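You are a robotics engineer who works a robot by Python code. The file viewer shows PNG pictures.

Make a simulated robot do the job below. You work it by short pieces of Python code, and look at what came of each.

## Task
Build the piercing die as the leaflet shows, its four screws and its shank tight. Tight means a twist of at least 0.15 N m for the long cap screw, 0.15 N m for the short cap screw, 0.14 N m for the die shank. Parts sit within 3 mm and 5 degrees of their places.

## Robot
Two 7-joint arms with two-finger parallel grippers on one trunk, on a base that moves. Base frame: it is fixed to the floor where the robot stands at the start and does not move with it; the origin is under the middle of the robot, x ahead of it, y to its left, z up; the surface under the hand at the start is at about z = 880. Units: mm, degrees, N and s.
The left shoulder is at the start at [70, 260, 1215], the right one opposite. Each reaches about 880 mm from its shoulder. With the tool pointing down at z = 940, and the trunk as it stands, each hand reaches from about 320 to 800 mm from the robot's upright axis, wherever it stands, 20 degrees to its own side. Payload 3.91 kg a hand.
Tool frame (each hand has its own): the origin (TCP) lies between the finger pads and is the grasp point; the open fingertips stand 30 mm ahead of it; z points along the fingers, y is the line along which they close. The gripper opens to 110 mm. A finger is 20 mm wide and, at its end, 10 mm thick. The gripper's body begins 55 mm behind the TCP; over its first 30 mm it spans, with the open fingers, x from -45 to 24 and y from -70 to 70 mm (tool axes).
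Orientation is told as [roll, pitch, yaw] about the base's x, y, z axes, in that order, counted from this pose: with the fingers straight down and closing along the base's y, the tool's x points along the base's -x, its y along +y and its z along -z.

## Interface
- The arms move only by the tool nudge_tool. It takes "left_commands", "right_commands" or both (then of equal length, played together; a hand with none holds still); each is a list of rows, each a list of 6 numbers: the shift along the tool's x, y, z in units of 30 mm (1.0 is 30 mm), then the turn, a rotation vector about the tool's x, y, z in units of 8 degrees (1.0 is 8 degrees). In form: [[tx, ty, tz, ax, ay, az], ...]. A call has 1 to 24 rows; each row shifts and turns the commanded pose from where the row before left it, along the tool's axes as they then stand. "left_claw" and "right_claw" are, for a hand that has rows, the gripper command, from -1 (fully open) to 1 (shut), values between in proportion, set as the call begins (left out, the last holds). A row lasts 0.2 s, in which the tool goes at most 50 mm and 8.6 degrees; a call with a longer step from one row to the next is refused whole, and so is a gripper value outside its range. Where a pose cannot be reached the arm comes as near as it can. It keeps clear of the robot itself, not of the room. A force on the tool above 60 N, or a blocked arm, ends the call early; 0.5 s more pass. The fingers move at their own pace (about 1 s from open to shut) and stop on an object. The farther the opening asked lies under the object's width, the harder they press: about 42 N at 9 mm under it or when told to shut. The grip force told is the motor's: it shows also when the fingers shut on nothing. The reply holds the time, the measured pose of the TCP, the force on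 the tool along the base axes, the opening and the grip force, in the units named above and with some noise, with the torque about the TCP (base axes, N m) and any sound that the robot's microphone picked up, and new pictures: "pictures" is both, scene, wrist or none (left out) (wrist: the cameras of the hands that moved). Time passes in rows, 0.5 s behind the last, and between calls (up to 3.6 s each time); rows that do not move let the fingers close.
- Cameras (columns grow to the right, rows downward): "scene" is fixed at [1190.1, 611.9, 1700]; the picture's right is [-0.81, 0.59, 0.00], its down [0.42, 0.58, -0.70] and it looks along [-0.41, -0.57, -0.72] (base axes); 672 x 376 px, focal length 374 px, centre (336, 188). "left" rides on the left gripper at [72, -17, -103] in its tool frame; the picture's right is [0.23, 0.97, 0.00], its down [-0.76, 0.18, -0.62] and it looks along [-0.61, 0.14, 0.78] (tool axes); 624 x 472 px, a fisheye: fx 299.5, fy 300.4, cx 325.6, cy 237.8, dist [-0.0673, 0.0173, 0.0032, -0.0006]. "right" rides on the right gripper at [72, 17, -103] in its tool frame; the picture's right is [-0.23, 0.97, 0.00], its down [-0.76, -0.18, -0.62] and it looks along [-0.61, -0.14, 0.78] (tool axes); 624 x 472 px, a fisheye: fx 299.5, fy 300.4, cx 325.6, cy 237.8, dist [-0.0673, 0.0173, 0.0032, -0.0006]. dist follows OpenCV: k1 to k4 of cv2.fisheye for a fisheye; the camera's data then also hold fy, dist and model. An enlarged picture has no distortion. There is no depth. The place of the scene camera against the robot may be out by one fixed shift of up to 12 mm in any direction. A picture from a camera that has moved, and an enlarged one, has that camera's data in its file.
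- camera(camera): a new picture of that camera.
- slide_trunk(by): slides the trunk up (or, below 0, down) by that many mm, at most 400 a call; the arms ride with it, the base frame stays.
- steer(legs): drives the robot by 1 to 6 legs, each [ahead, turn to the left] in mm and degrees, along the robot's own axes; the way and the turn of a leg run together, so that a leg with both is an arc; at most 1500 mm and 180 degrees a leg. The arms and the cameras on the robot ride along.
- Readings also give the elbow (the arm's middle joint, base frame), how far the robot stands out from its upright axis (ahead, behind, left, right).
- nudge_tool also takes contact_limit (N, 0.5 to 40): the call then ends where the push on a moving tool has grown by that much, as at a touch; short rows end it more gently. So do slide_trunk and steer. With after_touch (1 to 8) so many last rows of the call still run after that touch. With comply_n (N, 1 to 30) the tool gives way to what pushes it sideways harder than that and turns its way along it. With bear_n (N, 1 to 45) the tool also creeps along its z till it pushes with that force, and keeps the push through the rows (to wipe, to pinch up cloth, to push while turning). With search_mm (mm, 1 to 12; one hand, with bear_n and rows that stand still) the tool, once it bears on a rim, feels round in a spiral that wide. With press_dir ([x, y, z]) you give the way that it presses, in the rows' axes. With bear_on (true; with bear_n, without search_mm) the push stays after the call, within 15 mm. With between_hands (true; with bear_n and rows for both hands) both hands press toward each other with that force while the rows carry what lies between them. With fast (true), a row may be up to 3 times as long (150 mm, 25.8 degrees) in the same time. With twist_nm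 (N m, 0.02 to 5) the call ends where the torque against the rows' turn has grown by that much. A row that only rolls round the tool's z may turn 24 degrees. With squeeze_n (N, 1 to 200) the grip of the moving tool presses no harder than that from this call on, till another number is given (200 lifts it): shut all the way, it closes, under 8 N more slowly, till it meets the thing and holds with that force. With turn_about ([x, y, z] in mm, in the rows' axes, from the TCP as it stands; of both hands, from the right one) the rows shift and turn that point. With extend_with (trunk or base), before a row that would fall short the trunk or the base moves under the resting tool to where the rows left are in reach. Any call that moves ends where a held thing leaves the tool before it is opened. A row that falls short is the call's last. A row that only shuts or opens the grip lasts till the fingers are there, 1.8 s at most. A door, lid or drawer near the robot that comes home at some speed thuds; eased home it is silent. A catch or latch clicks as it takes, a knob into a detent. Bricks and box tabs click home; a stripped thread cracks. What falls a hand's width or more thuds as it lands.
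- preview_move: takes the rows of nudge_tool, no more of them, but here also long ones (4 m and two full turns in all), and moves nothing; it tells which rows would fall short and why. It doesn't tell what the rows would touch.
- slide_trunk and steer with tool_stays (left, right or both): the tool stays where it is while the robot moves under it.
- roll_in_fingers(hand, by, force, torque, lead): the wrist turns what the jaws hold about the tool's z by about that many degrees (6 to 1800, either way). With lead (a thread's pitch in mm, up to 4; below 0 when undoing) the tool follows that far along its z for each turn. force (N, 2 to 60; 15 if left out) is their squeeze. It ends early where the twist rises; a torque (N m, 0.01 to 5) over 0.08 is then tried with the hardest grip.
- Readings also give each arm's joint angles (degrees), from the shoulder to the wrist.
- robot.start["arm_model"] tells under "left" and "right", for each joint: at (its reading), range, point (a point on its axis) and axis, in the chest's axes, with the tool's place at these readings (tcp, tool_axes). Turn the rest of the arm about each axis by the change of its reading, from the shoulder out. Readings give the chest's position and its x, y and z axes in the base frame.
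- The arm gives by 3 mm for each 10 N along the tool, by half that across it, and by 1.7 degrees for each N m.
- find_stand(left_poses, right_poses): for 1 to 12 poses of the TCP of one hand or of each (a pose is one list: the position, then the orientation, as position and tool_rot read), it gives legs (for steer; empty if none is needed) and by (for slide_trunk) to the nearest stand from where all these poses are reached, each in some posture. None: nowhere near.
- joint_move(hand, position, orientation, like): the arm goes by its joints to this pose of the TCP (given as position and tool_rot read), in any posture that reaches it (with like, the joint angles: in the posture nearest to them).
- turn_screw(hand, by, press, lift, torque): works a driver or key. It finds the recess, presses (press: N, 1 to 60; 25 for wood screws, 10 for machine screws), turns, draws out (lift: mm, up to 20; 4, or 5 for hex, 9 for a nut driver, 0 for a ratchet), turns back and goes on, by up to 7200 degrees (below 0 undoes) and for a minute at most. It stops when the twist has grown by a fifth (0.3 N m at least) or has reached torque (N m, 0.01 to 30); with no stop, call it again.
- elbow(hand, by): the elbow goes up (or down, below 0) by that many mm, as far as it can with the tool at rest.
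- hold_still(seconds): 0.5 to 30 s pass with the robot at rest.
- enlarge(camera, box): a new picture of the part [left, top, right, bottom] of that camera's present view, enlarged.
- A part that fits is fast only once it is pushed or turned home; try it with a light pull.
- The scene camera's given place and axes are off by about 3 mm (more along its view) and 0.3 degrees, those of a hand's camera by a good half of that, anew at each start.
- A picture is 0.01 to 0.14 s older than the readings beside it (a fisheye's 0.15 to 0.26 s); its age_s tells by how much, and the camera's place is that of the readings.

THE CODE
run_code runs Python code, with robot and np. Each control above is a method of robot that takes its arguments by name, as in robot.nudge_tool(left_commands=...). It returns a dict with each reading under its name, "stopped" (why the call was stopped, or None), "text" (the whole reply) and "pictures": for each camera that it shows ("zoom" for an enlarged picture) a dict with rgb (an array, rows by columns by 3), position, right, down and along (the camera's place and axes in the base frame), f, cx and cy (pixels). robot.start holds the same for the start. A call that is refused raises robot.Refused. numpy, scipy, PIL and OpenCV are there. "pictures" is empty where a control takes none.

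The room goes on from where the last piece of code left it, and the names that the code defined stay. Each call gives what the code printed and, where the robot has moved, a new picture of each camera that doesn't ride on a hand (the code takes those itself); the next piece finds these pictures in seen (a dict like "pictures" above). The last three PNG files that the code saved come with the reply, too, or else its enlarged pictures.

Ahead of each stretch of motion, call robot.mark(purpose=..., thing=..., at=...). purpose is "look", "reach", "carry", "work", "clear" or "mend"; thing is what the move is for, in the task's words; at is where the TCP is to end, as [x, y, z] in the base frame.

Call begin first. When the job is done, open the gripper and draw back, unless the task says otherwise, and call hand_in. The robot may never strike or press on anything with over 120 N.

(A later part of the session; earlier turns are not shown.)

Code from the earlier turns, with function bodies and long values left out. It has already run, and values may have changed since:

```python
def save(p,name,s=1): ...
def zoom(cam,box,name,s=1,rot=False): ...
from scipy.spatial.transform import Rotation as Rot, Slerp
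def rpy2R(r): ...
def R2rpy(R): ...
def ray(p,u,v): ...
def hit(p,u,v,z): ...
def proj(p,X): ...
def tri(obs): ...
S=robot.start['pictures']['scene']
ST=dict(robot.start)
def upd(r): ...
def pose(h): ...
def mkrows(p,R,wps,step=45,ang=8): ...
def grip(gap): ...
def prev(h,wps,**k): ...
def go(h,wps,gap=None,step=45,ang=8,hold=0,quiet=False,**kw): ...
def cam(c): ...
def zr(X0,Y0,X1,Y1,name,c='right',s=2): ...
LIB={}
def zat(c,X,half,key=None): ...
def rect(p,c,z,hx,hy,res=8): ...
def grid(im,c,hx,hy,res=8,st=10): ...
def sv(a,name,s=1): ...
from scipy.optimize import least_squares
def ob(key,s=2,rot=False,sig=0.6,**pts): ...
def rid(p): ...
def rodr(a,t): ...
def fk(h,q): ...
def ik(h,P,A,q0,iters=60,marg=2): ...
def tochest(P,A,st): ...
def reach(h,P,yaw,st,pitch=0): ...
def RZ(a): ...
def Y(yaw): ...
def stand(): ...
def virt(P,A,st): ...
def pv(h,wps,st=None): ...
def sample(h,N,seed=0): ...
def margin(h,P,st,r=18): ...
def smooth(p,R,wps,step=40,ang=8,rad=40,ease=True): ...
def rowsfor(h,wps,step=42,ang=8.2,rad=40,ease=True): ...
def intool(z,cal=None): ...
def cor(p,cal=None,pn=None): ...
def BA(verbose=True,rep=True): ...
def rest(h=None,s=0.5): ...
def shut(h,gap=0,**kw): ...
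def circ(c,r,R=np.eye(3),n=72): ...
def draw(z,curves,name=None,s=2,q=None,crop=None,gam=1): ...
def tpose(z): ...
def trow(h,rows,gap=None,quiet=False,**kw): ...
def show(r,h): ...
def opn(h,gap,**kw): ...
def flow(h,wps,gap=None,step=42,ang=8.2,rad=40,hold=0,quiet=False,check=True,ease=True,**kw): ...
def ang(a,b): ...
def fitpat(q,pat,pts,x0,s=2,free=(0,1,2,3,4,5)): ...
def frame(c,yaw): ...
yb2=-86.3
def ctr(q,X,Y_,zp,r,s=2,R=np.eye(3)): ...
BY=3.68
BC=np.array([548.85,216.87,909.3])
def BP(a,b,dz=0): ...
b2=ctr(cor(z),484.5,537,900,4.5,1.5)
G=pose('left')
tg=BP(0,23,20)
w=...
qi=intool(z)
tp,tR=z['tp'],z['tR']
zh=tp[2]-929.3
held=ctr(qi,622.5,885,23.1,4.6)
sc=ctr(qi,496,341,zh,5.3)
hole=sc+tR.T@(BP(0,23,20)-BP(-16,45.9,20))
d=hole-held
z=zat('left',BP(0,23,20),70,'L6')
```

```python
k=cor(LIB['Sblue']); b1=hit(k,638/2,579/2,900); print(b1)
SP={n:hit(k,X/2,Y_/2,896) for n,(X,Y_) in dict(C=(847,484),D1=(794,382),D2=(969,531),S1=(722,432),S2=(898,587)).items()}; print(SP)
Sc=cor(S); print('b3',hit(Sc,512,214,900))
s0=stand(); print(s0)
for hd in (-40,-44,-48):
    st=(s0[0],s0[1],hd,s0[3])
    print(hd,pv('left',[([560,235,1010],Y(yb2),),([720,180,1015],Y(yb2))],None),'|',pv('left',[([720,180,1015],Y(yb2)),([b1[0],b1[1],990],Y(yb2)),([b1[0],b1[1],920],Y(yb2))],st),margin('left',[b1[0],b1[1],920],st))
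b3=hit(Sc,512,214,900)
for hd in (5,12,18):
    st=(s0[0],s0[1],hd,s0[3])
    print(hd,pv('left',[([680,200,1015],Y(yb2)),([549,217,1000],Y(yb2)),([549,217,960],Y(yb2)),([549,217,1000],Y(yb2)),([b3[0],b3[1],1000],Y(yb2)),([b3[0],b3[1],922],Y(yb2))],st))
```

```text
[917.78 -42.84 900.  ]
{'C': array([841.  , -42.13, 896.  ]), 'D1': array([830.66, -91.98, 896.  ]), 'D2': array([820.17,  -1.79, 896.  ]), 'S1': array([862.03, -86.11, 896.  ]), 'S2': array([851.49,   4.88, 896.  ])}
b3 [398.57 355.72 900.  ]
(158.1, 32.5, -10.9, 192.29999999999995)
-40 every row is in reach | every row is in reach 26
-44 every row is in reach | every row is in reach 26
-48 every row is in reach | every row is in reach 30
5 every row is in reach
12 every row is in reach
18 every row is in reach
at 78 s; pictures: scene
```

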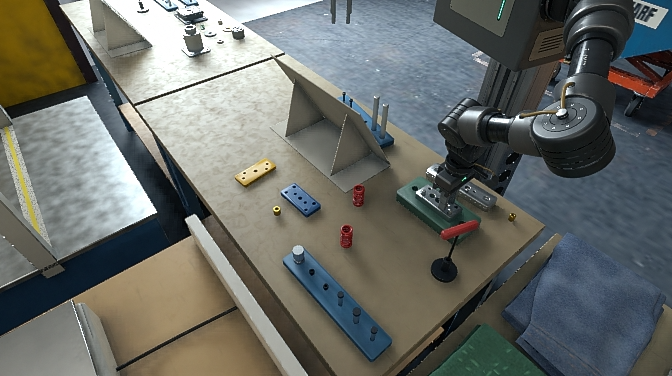

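```python
robot.mark(purpose='reach',thing='large die button',at=[b1[0],b1[1],923])
p,R=pose('left')
flow('left',[(p+[0,0,50],R,25),([740,170,1015],Y(yb2))],gap=36)
r=upd(robot.steer(legs=[[0,-31]],tool_stays='left')); show(r,'left'); print(r['robot x, y, heading'],r['left_joint angles'],r['left_elbow'])
flow('left',[([b1[0],b1[1],1005],Y(yb2),40),([b1[0],b1[1],962],Y(yb2))],hold=2)
z=zat('left',b1,55,'L7'); draw(z,[circ(b1,10)],'a.png',s=1.5); print(proj(cor(z),b1)*1.5)
sv(cam('left')['rgb'],'b.png',1.5)
```

```text
left t 79.5 p [ 739.9  168.2 1014.5] rot [ -0.3   0.  -86.3] F [ 0.1 -0.1 -0.2] T [-0.01 -0.01 -0.01] gap 35.8 gf 0.1 stopped None
    from [547.5 241.2 962.5] [  0.1  -0.2 -86.2] err [-0.1 -1.8 -0.5] q [  87.   28. -113.   89.  -66.   -1.   75.] chest z 1406.2
left t 84.9 p [ 740.1  166.1 1012.7] rot [ -0.1   0.  -86.7] F [-0.1  0.4 -0.6] T [ 0.   -0.03  0.02] gap 35.8 gf 0.0 stopped None
[160.7, 30.9, -42.0] [86.9, 77.3, -116.8, 117.3, -63.3, -13.7, 82.5] [716.3, 375.0, 1384.7]
left t 87.1 p [916.8 -39.9 962.4] rot [  0.   -0.3 -86.3] F [ 0.35 -0.32 -0.42] T [-0.02  0.02 -0.05] gap 35.8 gf 0.0 stopped None
    from [ 740.1  166.1 1012.7] [ -0.1   0.  -86.7] err [-0.98  2.94  0.4 ] q [  79.   34. -115.   46.  -60.   14.   64.] chest z 1407.5
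[[481.33 540.53]]
at 87 s; pictures: scene, a.png, b.png
```

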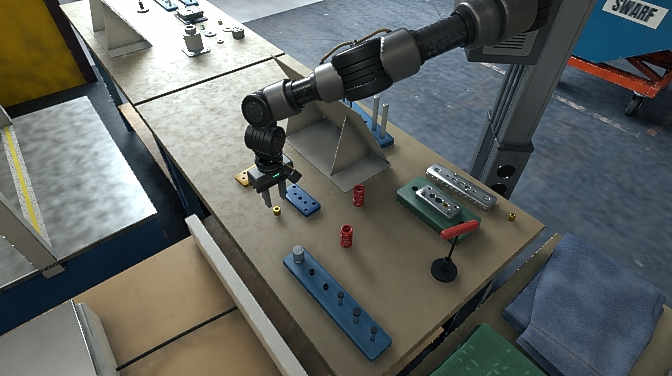

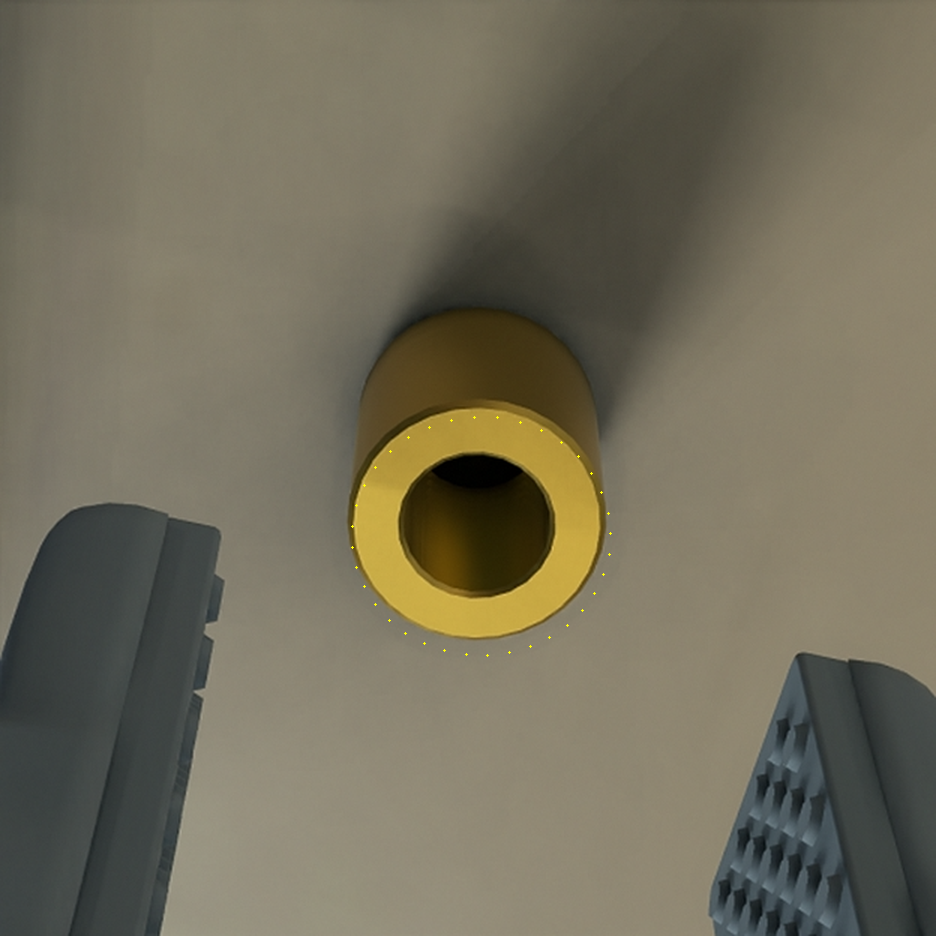

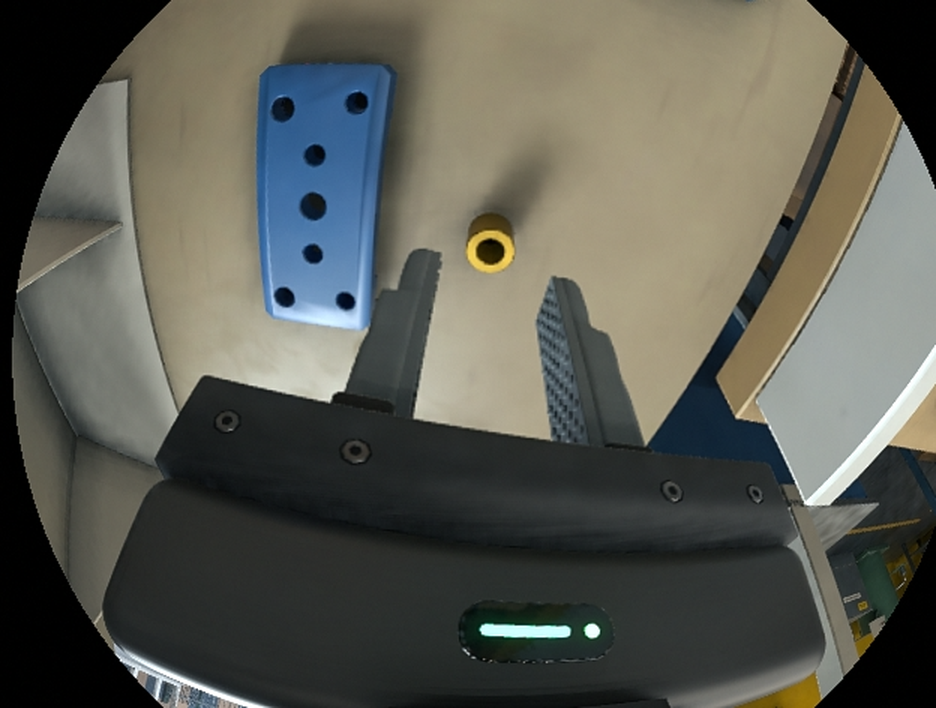

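```python
zs=zat('left',SP['C'],100,'L7s'); sv(zs['rgb'],'b.png',1.5)
z=LIB['L7']; b1=ctr(cor(z),476.5,525,900,6,1.5); print(b1)
flow('left',[([b1[0],b1[1],940],Y(yb2)),([b1[0],b1[1],923],Y(yb2))],step=9,hold=1)
r=shut('left'); G=pose('left')
robot.mark(purpose='carry',thing='large die button',at=list(BP(0,0,53)))
flow('left',[(G[0]+[0,0,85],G[1],45),([700,180,1020],Y(yb2))])
r=upd(robot.steer(legs=[[0,52]],tool_stays='left')); show(r,'left'); print(r['robot x, y, heading'],r['left_joint angles'],r['left_elbow'])
tg=BP(0,0,20)
flow('left',[(tg+[0,0,80],Y(yb2),25),(tg+[0,0,53],Y(yb2))],hold=2)
z=zat('left',tg+[0,0,5],80,'L8'); sv(z['rgb'],'a.png',2)
print((proj(cor(z),[BP(0,0,20),BP(0,23,20),BP(-16,45.9,20),BP(16,47.9,34)])*2).round())
```

```text
[917.09 -41.83 900.  ]
left t 88.6 p [918.4 -43.7 922.3] rot [  0.3   0.1 -86.2] F [-0.3  0.   0.1] T [0.   0.01 0.01] gap 35.8 gf 0.0 stopped None
    from [916.8 -39.9 962.4] [  0.   -0.3 -86.3] err [ 1.31 -1.87 -0.7 ] q [  74.   28. -120.   36.  -55.   19.   64.] chest z 1408.1
left t 89.5 p [918.3 -43.4 922.6] rot [  0.    0.3 -86.2] F [-0.03 -0.01  0.21] T [-0.03 -0.03 -0.03] gap 18.9 gf 41.6 stopped None
left t 92.2 p [ 699.6  180.  1018.1] rot [  0.   -0.2 -86.2] F [ 0.9 -0.2  0. ] T [ 0.01  0.   -0.02] gap 18.9 gf 42.5 stopped None
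    from [918.3 -43.4 922.6] [  0.    0.3 -86.2] err [-0.4  0.  -1.9] q [  84.   81. -114.  126.  -65.  -18.   88.] chest z 1405.9
left t 100.4 p [ 700.4  177.2 1018.6] rot [  0.1  -0.1 -86.5] F [-0.4 -0.6  0.2] T [ 0.05 -0.05  0.02] gap 18.8 gf 41.8 stopped None
[159.2, 35.4, 9.4] [86.0, 2.2, -111.1, 71.9, -68.4, 2.6, 65.0] [566.1, 347.2, 1370.8]
left t 102.0 p [549.2 217.1 982.4] rot [  0.1  -0.1 -86.5] F [ 0.37 -0.26 -0.54] T [0.04 0.01 0.02] gap 18.9 gf 42.0 stopped None
    from [ 700.4  177.2 1018.6] [  0.1  -0.1 -86.5] err [0.35 0.23 0.1 ] q [  80.   16. -112.  109.  -70.  -17.   86.] chest z 1410.9
[[ 645.  672.]
 [ 713.  400.]
 [ 566.   17.]
 [1057.  152.]]
at 102 s; pictures: scene, b.png, a.png
```

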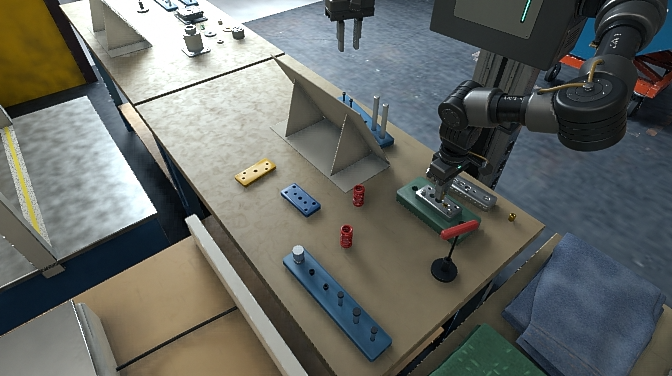

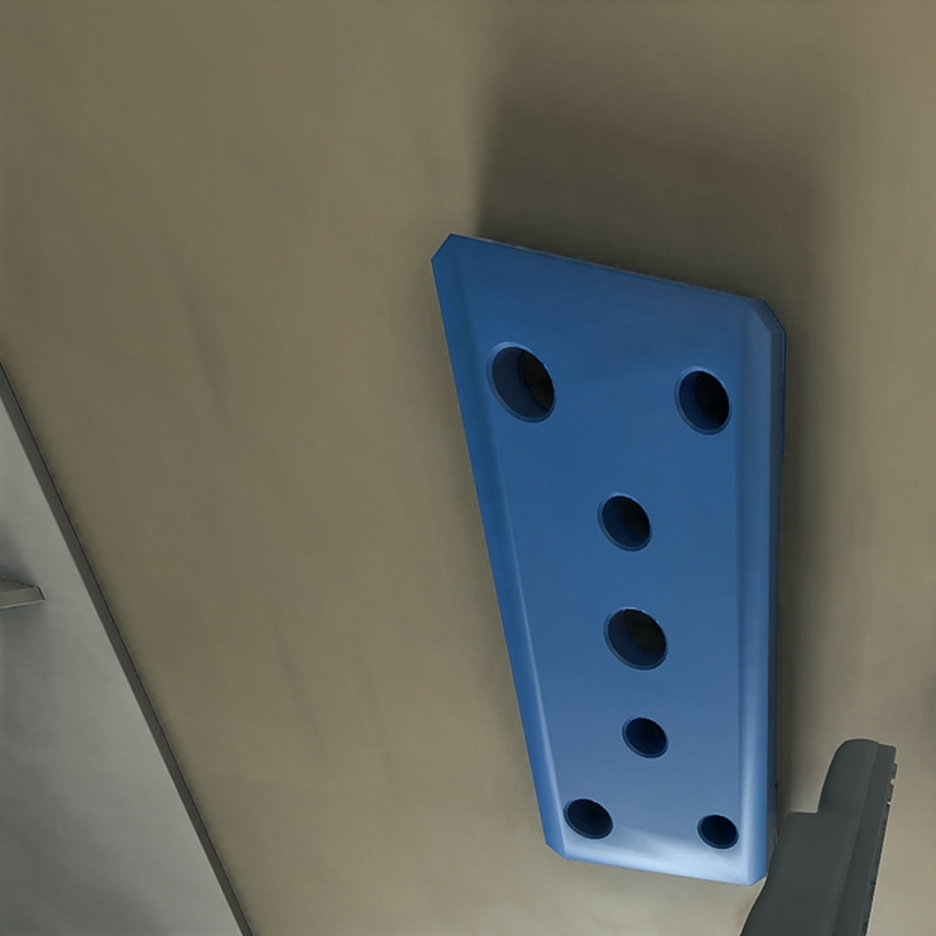

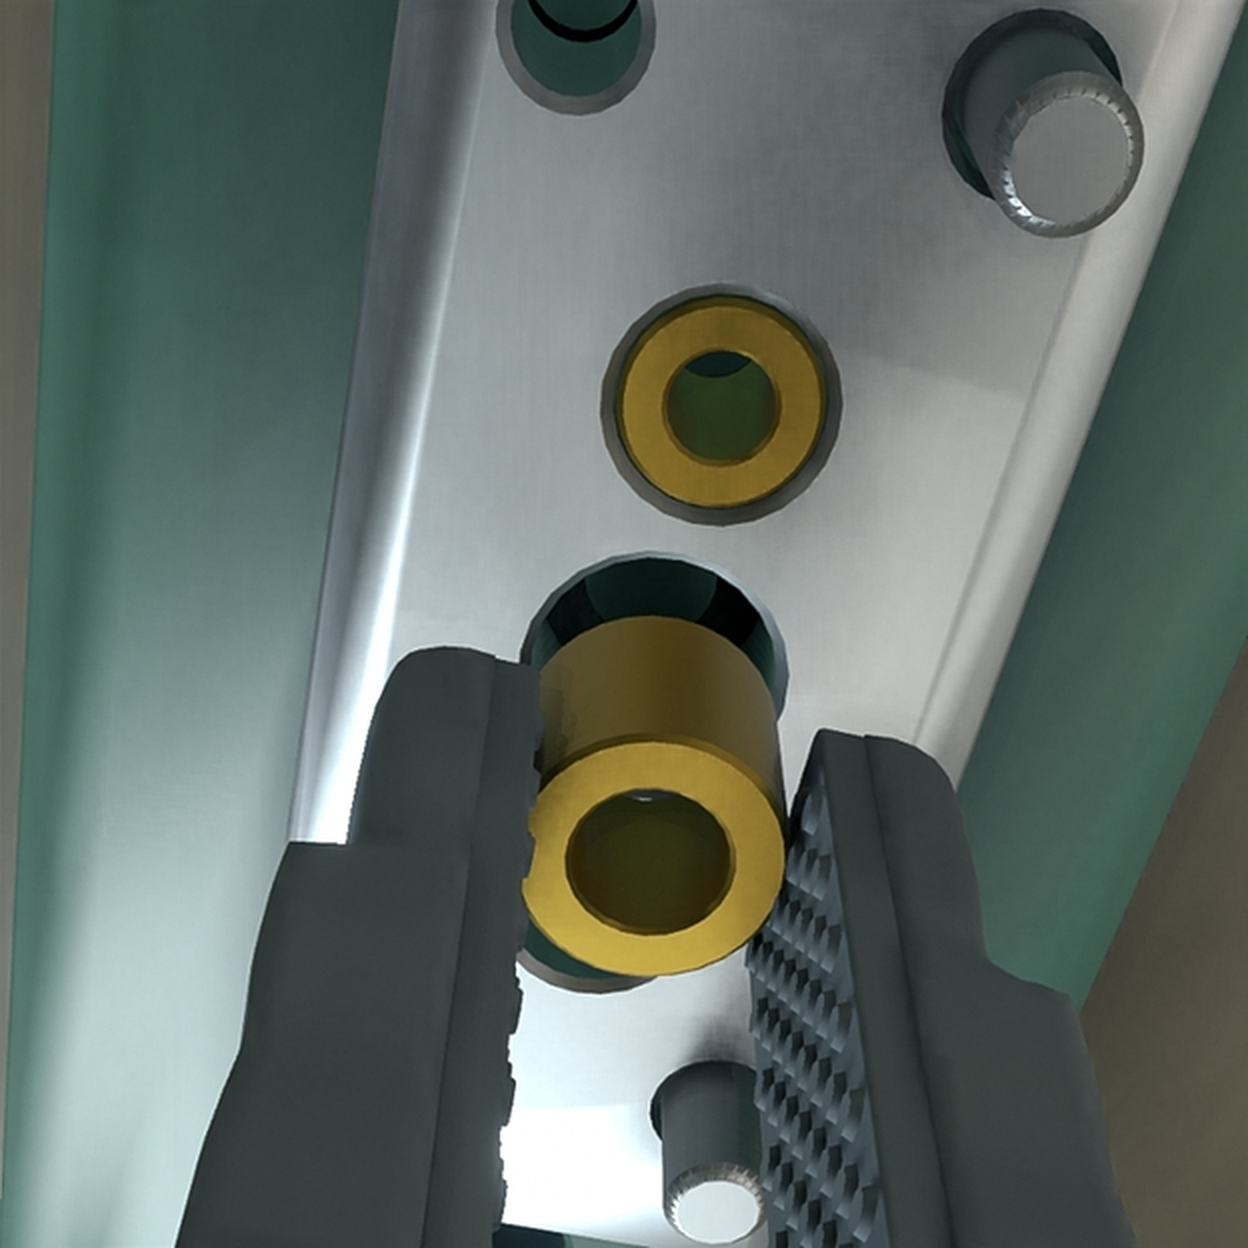

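```python
def align(key,heldpx,heldz,heldr,refpx,refW,refr,tgtW,s=2,holer=None,bottom=None):
    z=LIB[key]; qi=intool(z); tp,tR=z['tp'],z['tR']
    held=ctr(qi,*heldpx,heldz,heldr,s); ref0=tR.T@(refW-tp); ref=ctr(qi,*refpx,ref0[2],refr,s); hole=ref+tR.T@(tgtW-refW)
    print('held',held,'ref seen-pred',ref-ref0,'hole',hole,'shift',(hole-held)[:2])
    if holer: p=proj(qi,circ(hole,holer))*s; print(' hole box',p.min(0),p.max(0))
    if bottom: p=proj(qi,circ(held+[0,0,bottom[0]],bottom[1]))*s; print(' bottom box',p.min(0),p.max(0))
    return hole-held
d=align('L8',(651,862),22.7,6,(721.5,404),BP(0,23,20),9.15,BP(0,0,20),holer=11.1,bottom=(19.5,9.9))
robot.mark(purpose='work',thing='large die button',at=list(BP(0,0,52)))
r=trow('left',[[d[0]/2,d[1]/2,3]]*2+[[0,0,2.5]]*6,contact_limit=8)
```

```text
held [ 0.17 -0.1  22.7 ] ref seen-pred [-0.48  0.78 -0.  ] hole [-0.6   0.33 53.1 ] shift [-0.77  0.42]
 hole box [518.08 551.21] [786.97 797.89]
 bottom box [523.44 614.51] [776.77 842.75]
left t 104.0 p [548.2 216.9 961.3] rot [  0.   -0.1 -86.5] F [-0.7 -0.3 -0.4] T [-0.01  0.    0.03] gap 18.9 gf 42.0 stopped None
at 104 s; pictures: scene
```

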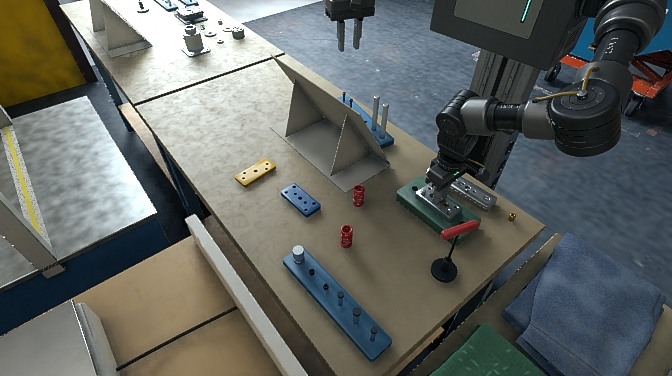

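```python
robot.mark(purpose='clear',thing='large die button',at=[548,217,995])
r=trow('left',[[0,0,0]]*2,gap=31)
z=zat('left',BP(0,0,20),70,'L9'); draw(z,[circ(BP(0,0,20),9.9)],'a.png',s=1)
robot.mark(purpose='reach',thing='small die button',at=[b3[0],b3[1],923])
p,R=pose('left')
flow('left',[(p+[0,0,38],R,20),([b3[0],b3[1],992],Y(yb2),25),([b3[0],b3[1],960],Y(yb2))],hold=2)
z=zat('left',b3,55,'L10'); draw(z,[circ(b3,8)],'b.png',s=1.5); print(proj(cor(z),b3)*1.5)
```

```text
left t 105.0 p [549.  216.1 962.1] rot [  0.   -0.1 -86.5] F [0.03 0.06 0.14] T [ 0.   -0.01 -0.01] gap 30.7 gf 0.0 stopped None
left t 107.1 p [398.6 355.6 959.1] rot [ -0.2   0.3 -86. ] F [ 0.41  0.14 -0.76] T [0.01 0.01 0.01] gap 30.7 gf 0.1 stopped None
    from [549.  216.1 962.1] [  0.   -0.1 -86.5] err [ 0.03 -0.12 -0.9 ] q [  73.   42. -120.  133.  -66.  -36.   81.] chest z 1404.8
[[506.67 512.03]]
at 107 s; pictures: scene, a.png, b.png
```

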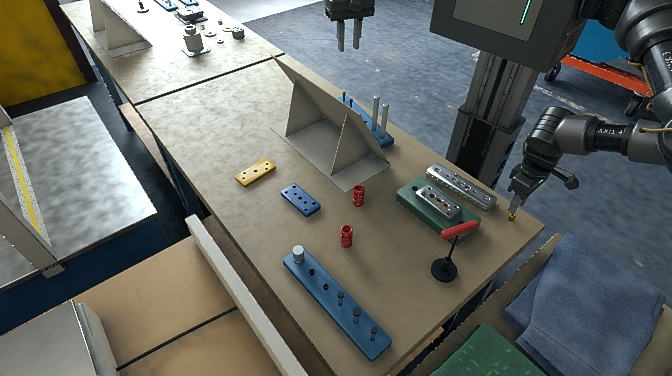

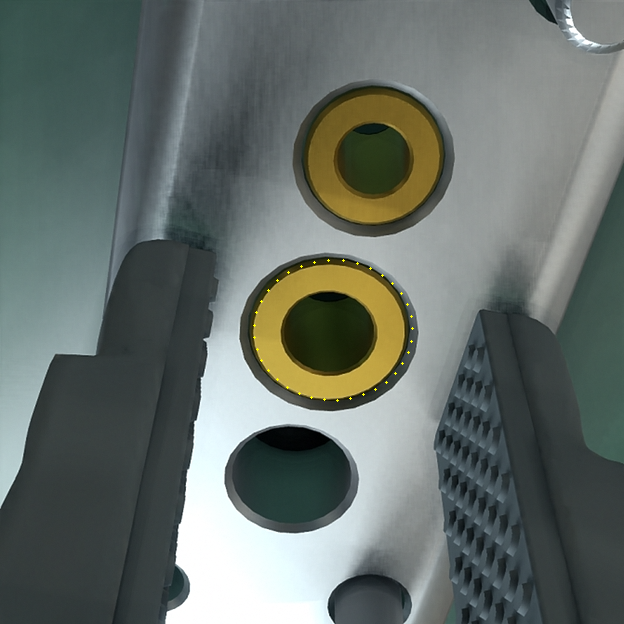

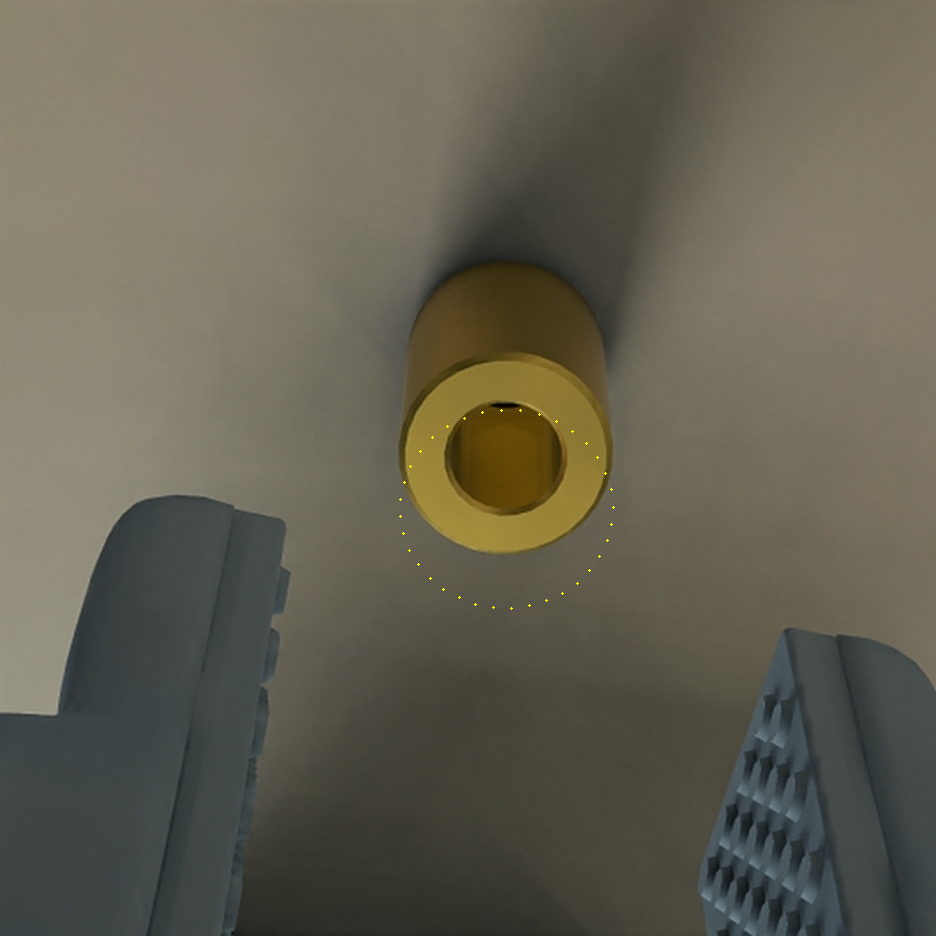

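```python
z=LIB['L10']; b3=ctr(cor(z),506,458,900,4.6,1.5); print(b3)
flow('left',[([b3[0],b3[1]+1,940],Y(yb2)),([b3[0],b3[1]+1,923],Y(yb2))],step=9,hold=1)
r=shut('left'); G=pose('left')
tg=BP(0,-23,20)
robot.mark(purpose='carry',thing='small die button',at=list(tg+[0,0,33]))
flow('left',[(G[0]+[0,0,70],G[1],35),(tg+[0,1,75],Y(yb2),20),(tg+[0,1,53],Y(yb2))],hold=2)
z=zat('left',tg+[0,0,5],80,'L11'); sv(z['rgb'],'a.png',1.5)
```

```text
[397.27 359.74 900.  ]
left t 108.6 p [397.5 360.  923.3] rot [  0.2  -0.2 -86.4] F [ 0.1 -0.1 -0.9] T [ 0.   -0.02 -0.01] gap 30.7 gf 0.1 stopped None
    from [398.6 355.6 959.1] [ -0.2   0.3 -86. ] err [ 0.23 -0.74  0.3 ] q [  67.   44. -119.  127.  -61.  -39.   71.] chest z 1405.4
left t 109.3 p [395.8 359.5 924.2] rot [  0.2  -0.2 -86.4] F [0.   0.27 0.09] T [-0.01 -0.01  0.  ] gap 14.6 gf 42.1 stopped None
left t 111.9 p [551.5 193.2 982.5] rot [  0.   -0.1 -86.4] F [ 0.77 -0.07 -0.45] T [ 0.02  0.01 -0.02] gap 14.6 gf 41.9 stopped None
    from [395.8 359.5 924.2] [  0.2  -0.2 -86.4] err [ 1.17 -1.72  0.2 ] q [  82.   11. -115.  108.  -66.  -15.   89.] chest z 1407.5
at 112 s; pictures: scene, a.png
```

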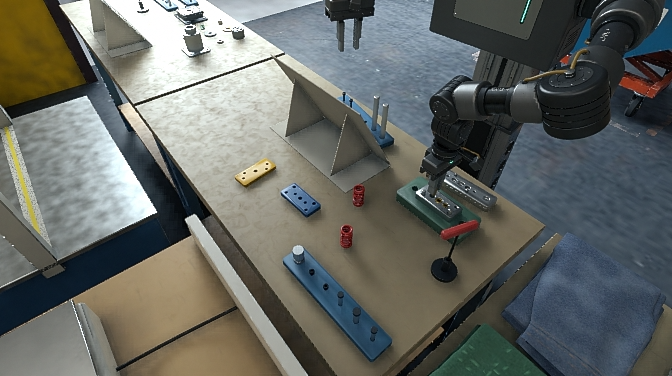

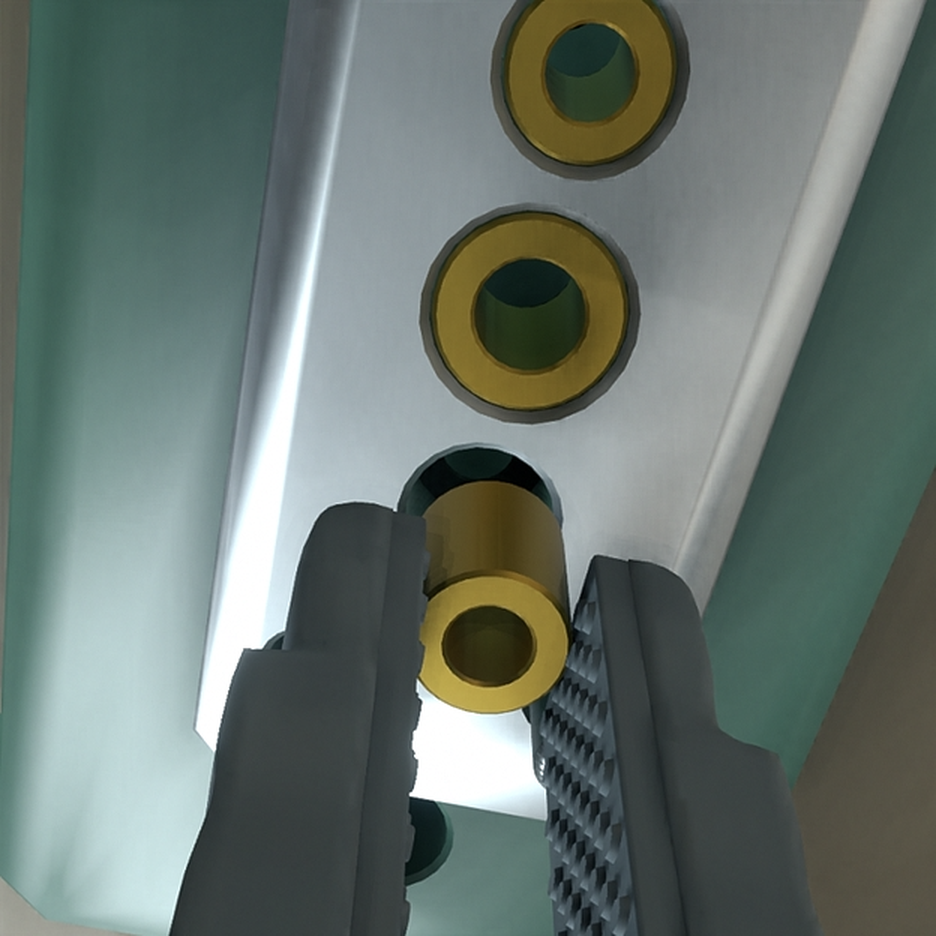

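```python
d=align('L11',(489.5,646),23.8,4.6,(529.5,313),BP(0,0,20),11.1,BP(0,-23,20),s=1.5,holer=9.15,bottom=(19.5,7.9))
robot.mark(purpose='work',thing='small die button',at=list(BP(0,-23,52)))
r=trow('left',[[d[0]/2,d[1]/2,3]]*2+[[0,0,2.45]]*6,contact_limit=8)
if not r['stopped']:
    robot.mark(purpose='clear',thing='small die button',at=[550,194,1000])
    r=trow('left',[[0,0,0]]*2,gap=26)
z=zat('left',BP(0,-10,20),80,'L12'); draw(z,[circ(BP(0,-23,20),7.9)],'a.png',s=1)
q=cor(LIB['L7s'])
for zz_ in (894,896,898):
    h_={n:ctr(q,X,Y_,zz_,r_,1.5) for n,(X,Y_,r_) in dict(DR=(522,382,6.2),SR=(704,401,5.3),R=(624,521,5),C=(635.5,638,6.5),L=(645.5,737,5),DL=(588,819,6.2),SL=(718,831,5.3)).items()}
    yw=ang(h_['SL'],h_['SR']); print(zz_,h_['C'],yw,ang(h_['DL'],h_['DR']),{n:(RZ(yw+180).T@(v-h_['C']))[:2].round(1) for n,v in h_.items()})
k=cor(LIB['Sblue'])
print(tri([(k,847/2,484/2),(q,635.5/1.5,638/1.5)]))
```

```text
held [ 0.97 -0.16 23.8 ] ref seen-pred [-1.62  0.25  0.  ] hole [-0.73 -0.87 53.2 ] shift [-1.7  -0.72]
 hole box [395.66 442.11] [561.35 594.18]
 bottom box [413.33 480.1 ] [564.09 616.63]
left t 113.9 p [550.6 193.8 961.7] rot [  0.   -0.2 -86.4] F [ 0.  -0.4 -0.4] T [-0.01  0.04  0.  ] gap 14.6 gf 42.0 stopped None
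left t 114.7 p [550.9 193.8 961.5] rot [  0.   -0.2 -86.4] F [0.01 0.11 0.09] T [0.01 0.   0.01] gap 25.8 gf 0.0 stopped None
894 [839.21 -42.27 894.  ] 6.390451114956894 6.308121875401156 {'DR': array([ 15.8, -42.9]), 'SR': array([-16.1, -45.9]), 'R': array([  0.1, -23.1]), 'C': array([0., 0.]), 'L': array([-0.2, 23. ]), 'DL': array([15.9, 48.4]), 'SL': array([-16.1,  46. ])}
896 [839.85 -41.38 896.  ] 6.390378461744712 6.3079732790549325 {'DR': array([ 15.6, -42.4]), 'SR': array([-15.9, -45.4]), 'R': array([  0.1, -22.8]), 'C': array([0., 0.]), 'L': array([-0.2, 22.8]), 'DL': array([15.7, 47.8]), 'SL': array([-15.9,  45.5])}
898 [840.5 -40.5 898. ] 6.390303171768139 6.307819715889681 {'DR': array([ 15.4, -41.9]), 'SR': array([-15.7, -44.8]), 'R': array([  0.1, -22.5]), 'C': array([0., 0.]), 'L': array([-0.2, 22.5]), 'DL': array([15.5, 47.2]), 'SL': array([-15.7,  44.9])}
(array([841.07, -40.58, 897.77]), [0.69, 0.69])
at 115 s; pictures: scene, a.png
```

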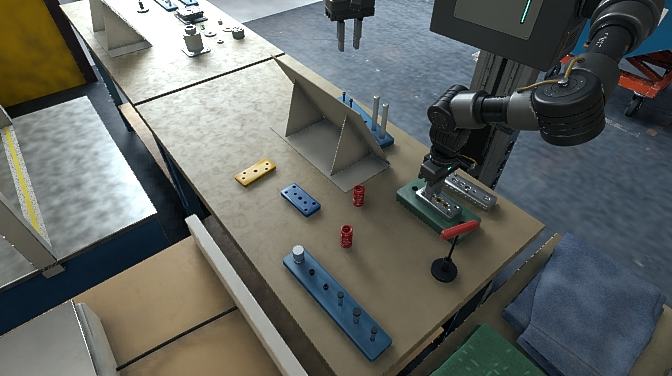

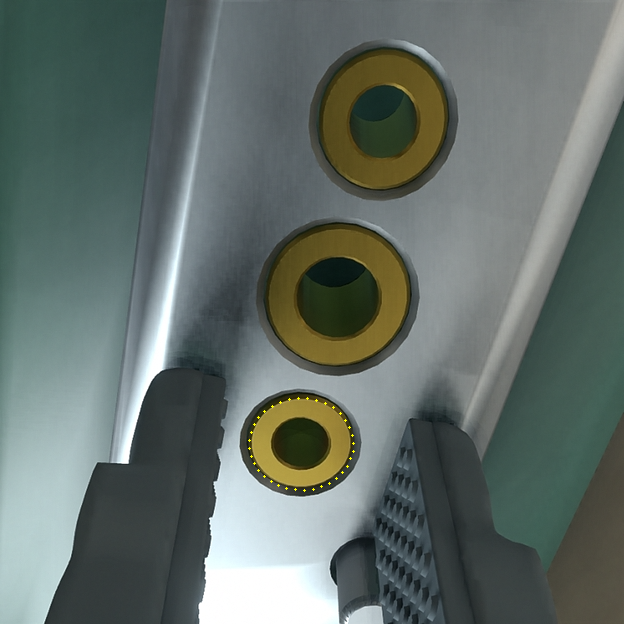

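```python
sc=np.array([839.4,-42,894.5]); ys=-83.65
robot.mark(purpose='reach',thing='stripper plate',at=[sc[0],sc[1],913])
p,R=pose('left')
flow('left',[(p+[0,0,50],R,25),([730,150,1015],Y(ys))],gap=76)
r=upd(robot.steer(legs=[[0,-44]],tool_stays='left')); show(r,'left'); print(r['robot x, y, heading'],r['left_joint angles'],r['left_elbow'])
flow('left',[([820,60,1010],Y(ys),50),([sc[0],sc[1],995],Y(ys),25),([sc[0],sc[1],955],Y(ys))],hold=2)
z=zat('left',sc,115,'L13'); sv(z['rgb'],'a.png',2)
print(ST['left_elbow'])
```

```text
left t 116.6 p [ 730.8  149.9 1015.8] rot [  0.    0.1 -83.8] F [ 0.4  0.  -0.8] T [ 0.   -0.01  0.03] gap 75.6 gf 0.0 stopped None
    from [550.9 193.8 961.5] [  0.   -0.2 -86.4] err [ 0.8 -0.1  0.8] q [  86.   -6. -115.   57.  -67.    9.   63.] chest z 1409.6
left t 123.7 p [ 733.5  153.2 1015.4] rot [  0.    0.  -83.1] F [ 1.   0.  -0.4] T [0.03 0.   0.03] gap 75.6 gf 0.0 stopped None
[159.2, 31.2, -34.4] [88.0, 62.2, -116.0, 113.8, -64.7, -11.8, 90.5] [713.0, 359.3, 1385.2]
left t 126.1 p [840.5 -43.  956.5] rot [ -0.1   0.1 -83.6] F [ 0.13 -0.24 -0.08] T [ 0.01 -0.03  0.03] gap 75.6 gf 0.1 stopped None
    from [ 733.5  153.2 1015.4] [  0.    0.  -83.1] err [ 1.1 -1.   1.5] q [  80.   27. -113.   61.  -61.    5.   78.] chest z 1406.7
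[733.0, 136.1, 1333.8]
at 126 s; pictures: scene, a.png
```

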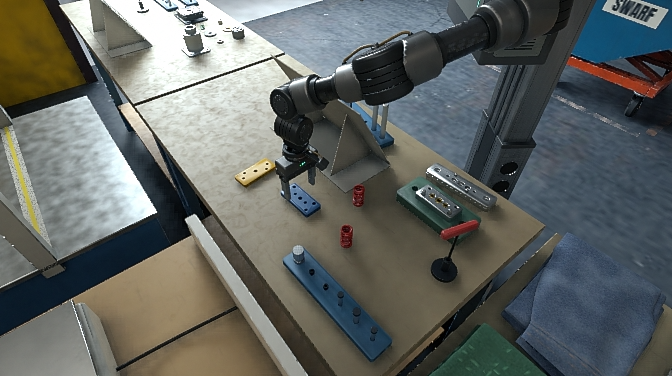

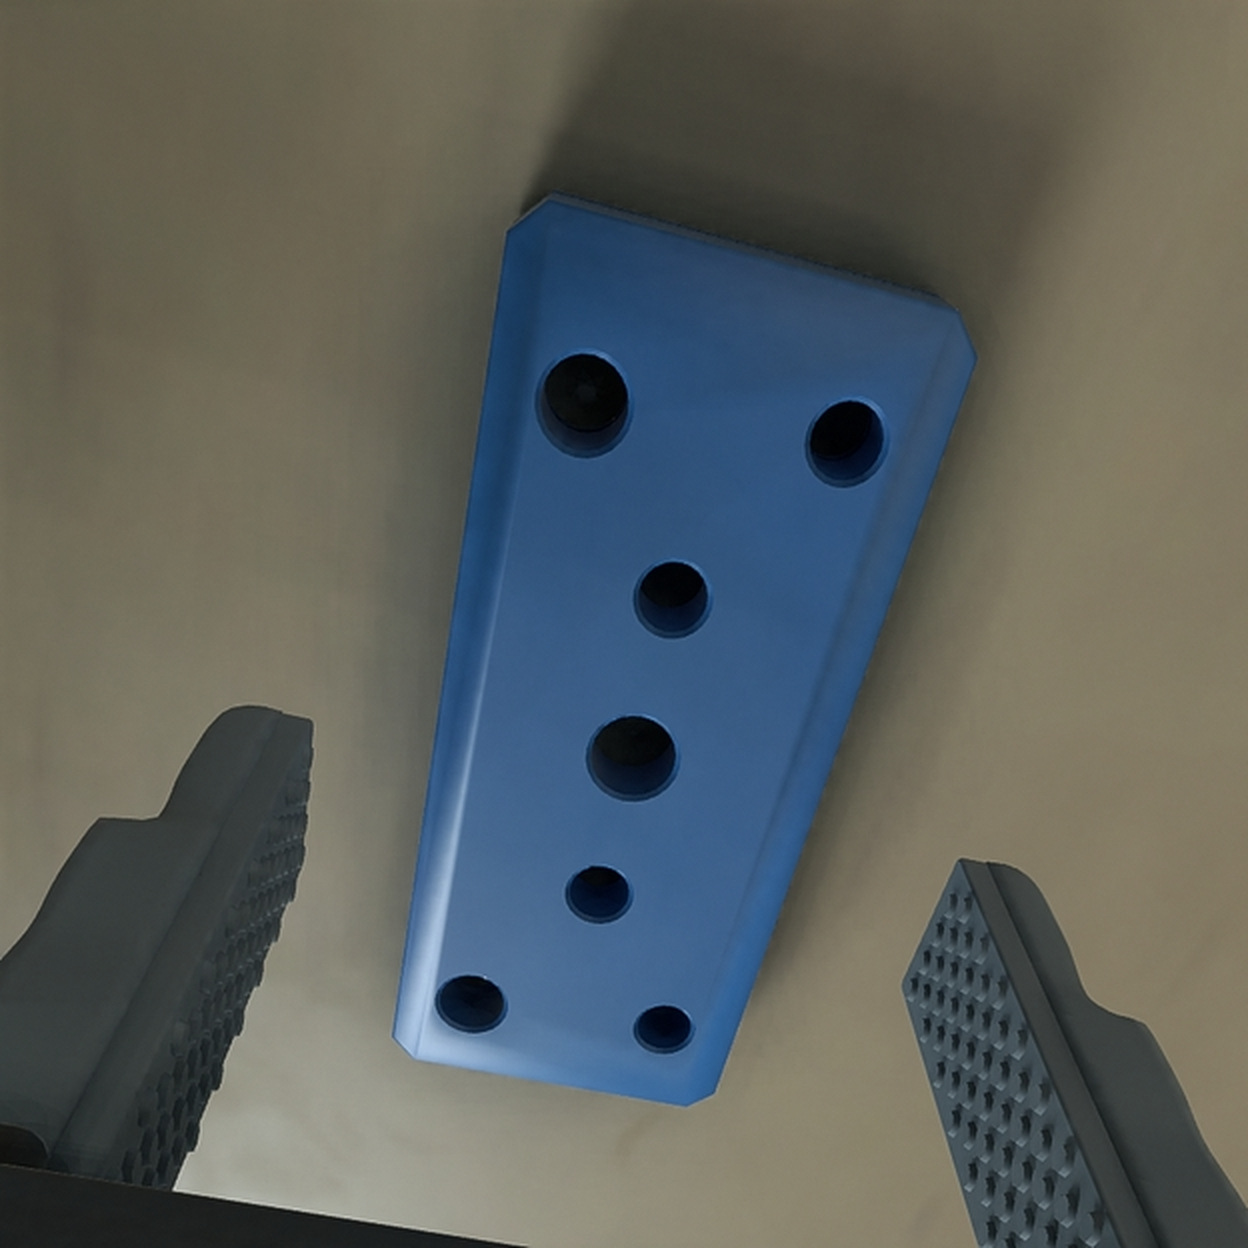

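```python
PAT=dict(DR=(16,-43,6.2),SR=(-16,-46,5.3),R=(0,-23,5),C=(0,0,6.5),L=(0,23,5),DL=(16,48,6.2),SL=(-16,46,5.3),PL=(0,84,10.2),PR=(0,-84,10.2))
def fitplate(q,pts,x0,s=2,pat=PAT,free=(0,1,2,3),flip=False):
    """x = centre (3), yaw, tilt x, tilt y; box centres of the hole rims are matched"""
    x0=np.array(list(x0)+[0]*(6-len(x0)),float); free=list(free)
    def full(v): x=x0.copy(); x[free]=v; return x
    def RR(x): return Rot.from_rotvec([x[4],x[5],0],degrees=True).as_matrix()@RZ(x[3])@(np.diag([1,-1,-1.]) if flip else np.eye(3))
    def f(v):
        x=full(v); R=RR(x); o=[]
        for n,uv in pts.items():
            a,b,r_=pat[n][:3]; h=pat[n][3] if len(pat[n])>3 else 0
            p=proj(q,circ(x[:3]+R@[a,b,h],r_,R)); o.append((p.max(0)+p.min(0))/2*s-uv)
        return np.concatenate(o)
    r=least_squares(f,x0[free]); x=full(r.x); return x,RR(x),np.abs(r.fun).max()
z=LIB['L13']
x,_,e=fitplate(cor(z),dict(DR=(584,403),SR=(847,442),R=(672.5,598),C=(633,757),L=(599,893.5),DL=(471,1003),SL=(663.5,1028.5)),[*sc,186.35]); print(x,e)
ys=x[3]-270; gz=913+(x[2]-894.5)*.5
flow('left',[([x[0],x[1],940],Y(ys)),([x[0],x[1],gz],Y(ys))],step=6,hold=1,contact_limit=8,ease=False)
r=shut('left'); G=pose('left'); print('top in tool z',G[0][2]-x[2])
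```

```text
[841.56 -44.71 893.74 186.62   0.     0.  ] 0.4308236830639771
left t 128.2 p [839.6 -44.4 911.4] rot [  0.2  -0.1 -83.5] F [-0.5 -0.4  0.5] T [-0.03 -0.02  0.01] gap 75.6 gf 0.0 stopped None
    from [840.5 -43.  956.5] [ -0.1   0.1 -83.6] err [-1.96  0.31 -1.22] q [  75.   23. -116.   54.  -56.    7.   76.] chest z 1408.8
left t 129.9 p [840.  -44.7 911.6] rot [  0.2  -0.1 -83.5] F [-0.21  0.03  0.25] T [ 0.2  -0.08 -0.02] gap 55.5 gf 41.4 stopped None
top in tool z 17.8585013374352
at 130 s; pictures: scene
```

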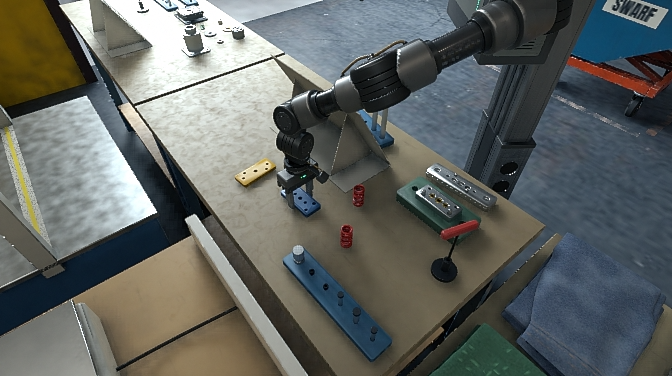

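```python
robot.mark(purpose='carry',thing='stripper plate',at=list(BP(0,0,52)))
flow('left',[(G[0]+[0,0,85],G[1],40),([810,60,1012],Y(-125),50),([720,160,1020],Y(-176))],ang=8.4)
r=upd(robot.steer(legs=[[0,40]],tool_stays='left')); show(r,'left'); print(r['robot x, y, heading'],r['left_joint angles'],r['left_elbow'])
yp=BY-270
flow('left',[(BP(0,0,105),Y(yp),20),(BP(0,0,77),Y(yp))],hold=2,ang=8.4)
z=zat('left',BP(0,-32,35),125,'L14'); sv(z['rgb'],'a.png',2)
print((proj(cor(z),[BP(0,-84),BP(16,-43,34)])*2).round())
```

```text
left t 133.1 p [ 719.2  160.5 1021.8] rot [   0.1    0.2 -175.7] F [ 0.1  0.2 -5. ] T [-0.01 -0.02  0.01] gap 55.5 gf 42.0 stopped None
    from [840.  -44.7 911.6] [  0.2  -0.1 -83.5] err [-0.8  0.5  1.8] q [  94.   63. -123.  118.  -62.  -12.    0.] chest z 1403.1
left t 139.4 p [ 719.1  160.3 1020.2] rot [   0.    -0.4 -175.8] F [-0.1  0.1 -5.1] T [ 0.    0.01 -0.02] gap 55.5 gf 42.0 stopped None
[163.7, 34.4, 5.7] [88.6, 2.8, -116.7, 71.4, -64.1, 7.1, -21.0] [581.9, 329.4, 1384.3]
left t 143.1 p [547.4 217.4 985.9] rot [-0.2  0.  93.7] F [ 0.27 -0.43 -6.51] T [0. 0. 0.] gap 55.5 gf 41.6 stopped None
    from [ 719.1  160.3 1020.2] [   0.    -0.4 -175.8] err [-1.45  0.53 -0.4 ] q [  89.   15. -127.  114.  -56.  -15.  -87.] chest z 1409.4
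[[667. 367.]
 [486. 708.]]
at 143 s; pictures: scene, a.png
```

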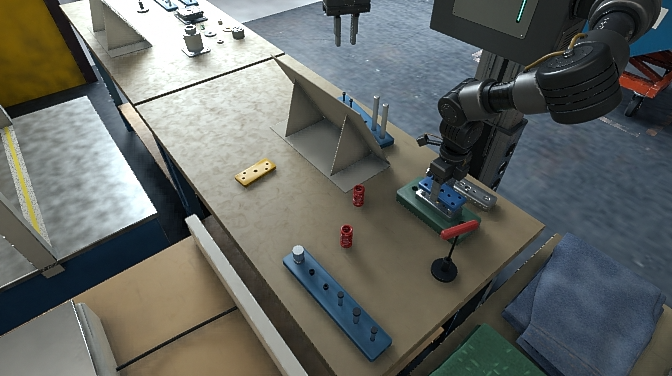

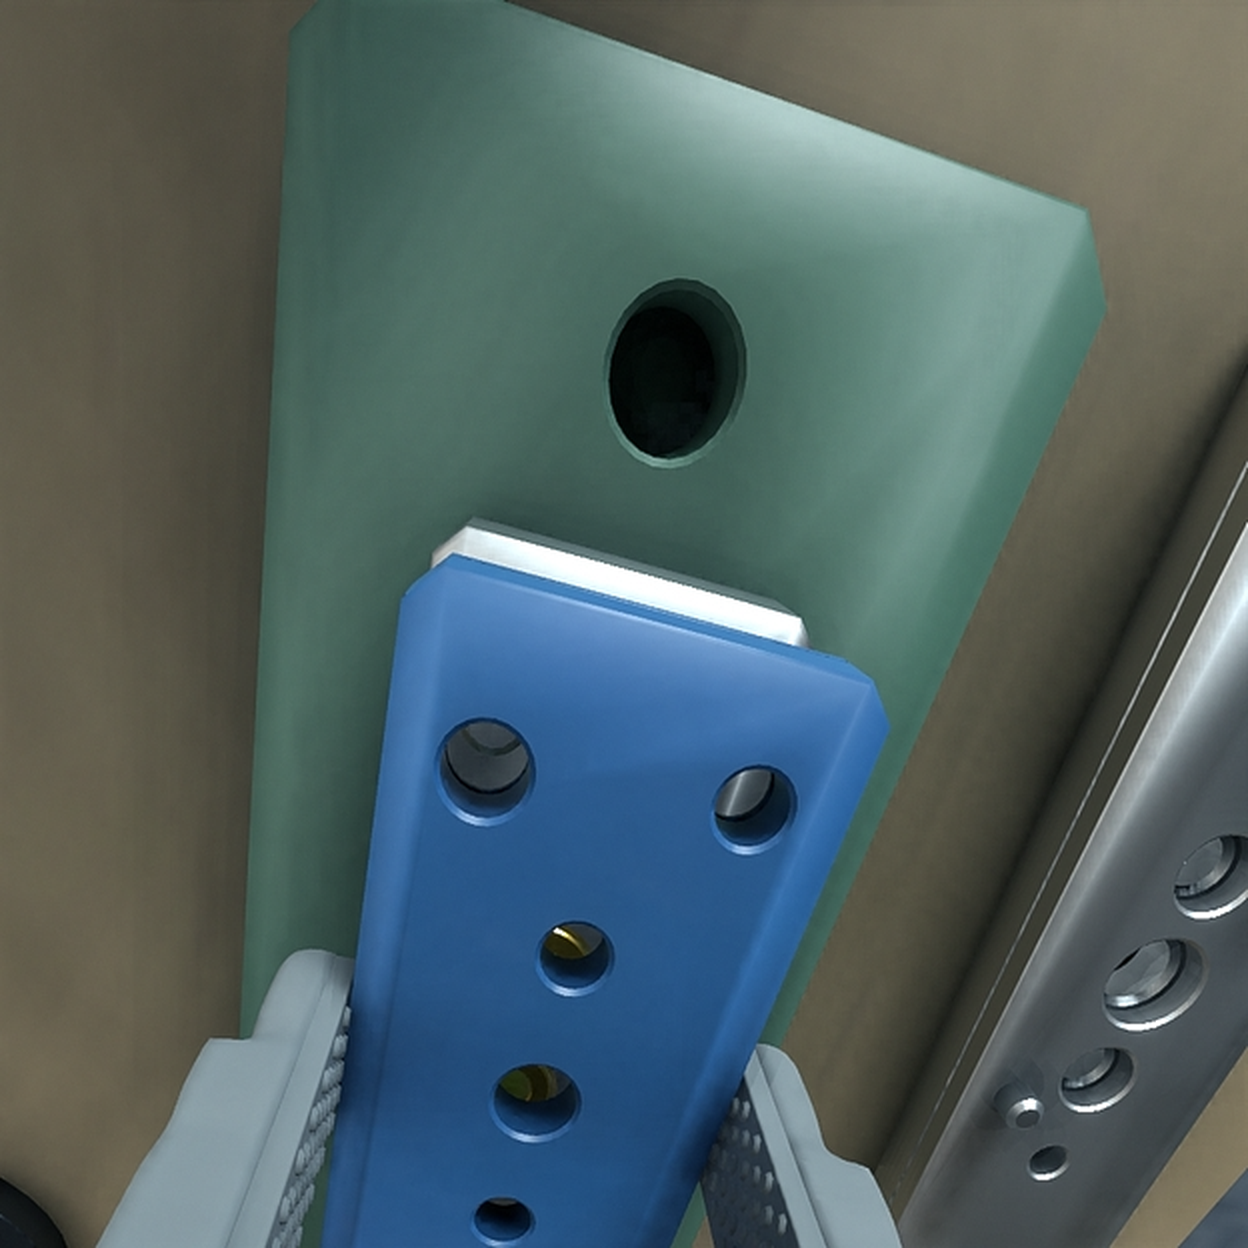

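```python
z=LIB['L14']; q=cor(z); tp,tR=z['tp'],z['tR']
off=ctr(q,674.5,373,BC[2],10.2)-BP(0,-84); print('base seen offset',off)
x,_,e=fitplate(q,dict(DR=(485.5,771),SR=(754,809),R=(575,958),C=(535,1102),L=(503.5,1221)),[547,217,968,BY]); print(x,e)
dW=BC+off-x[:3]; dW[2]=0; dy=BY-x[3]; print(dW,dy)
cs=[circ(BP(16,-43,34)+off,3.8),circ(BP(16,-43,32.8)+off,5),circ(BP(16,-43,20)+off,6.2),np.array([BP(28,-59,20),BP(24,-63,20),BP(-24,-63,20),BP(-28,-59,20)])+off]
draw(z,cs,'a.png',s=3,crop=(560,740,1300,1300))
```

```text
base seen offset [-1.4   0.78  0.  ]
[547.4  218.22 968.1    3.86   0.     0.  ] 0.5895699044947378
[ 0.05 -0.57  0.  ] -0.18414262350462085
at 143 s; pictures: a.png
```

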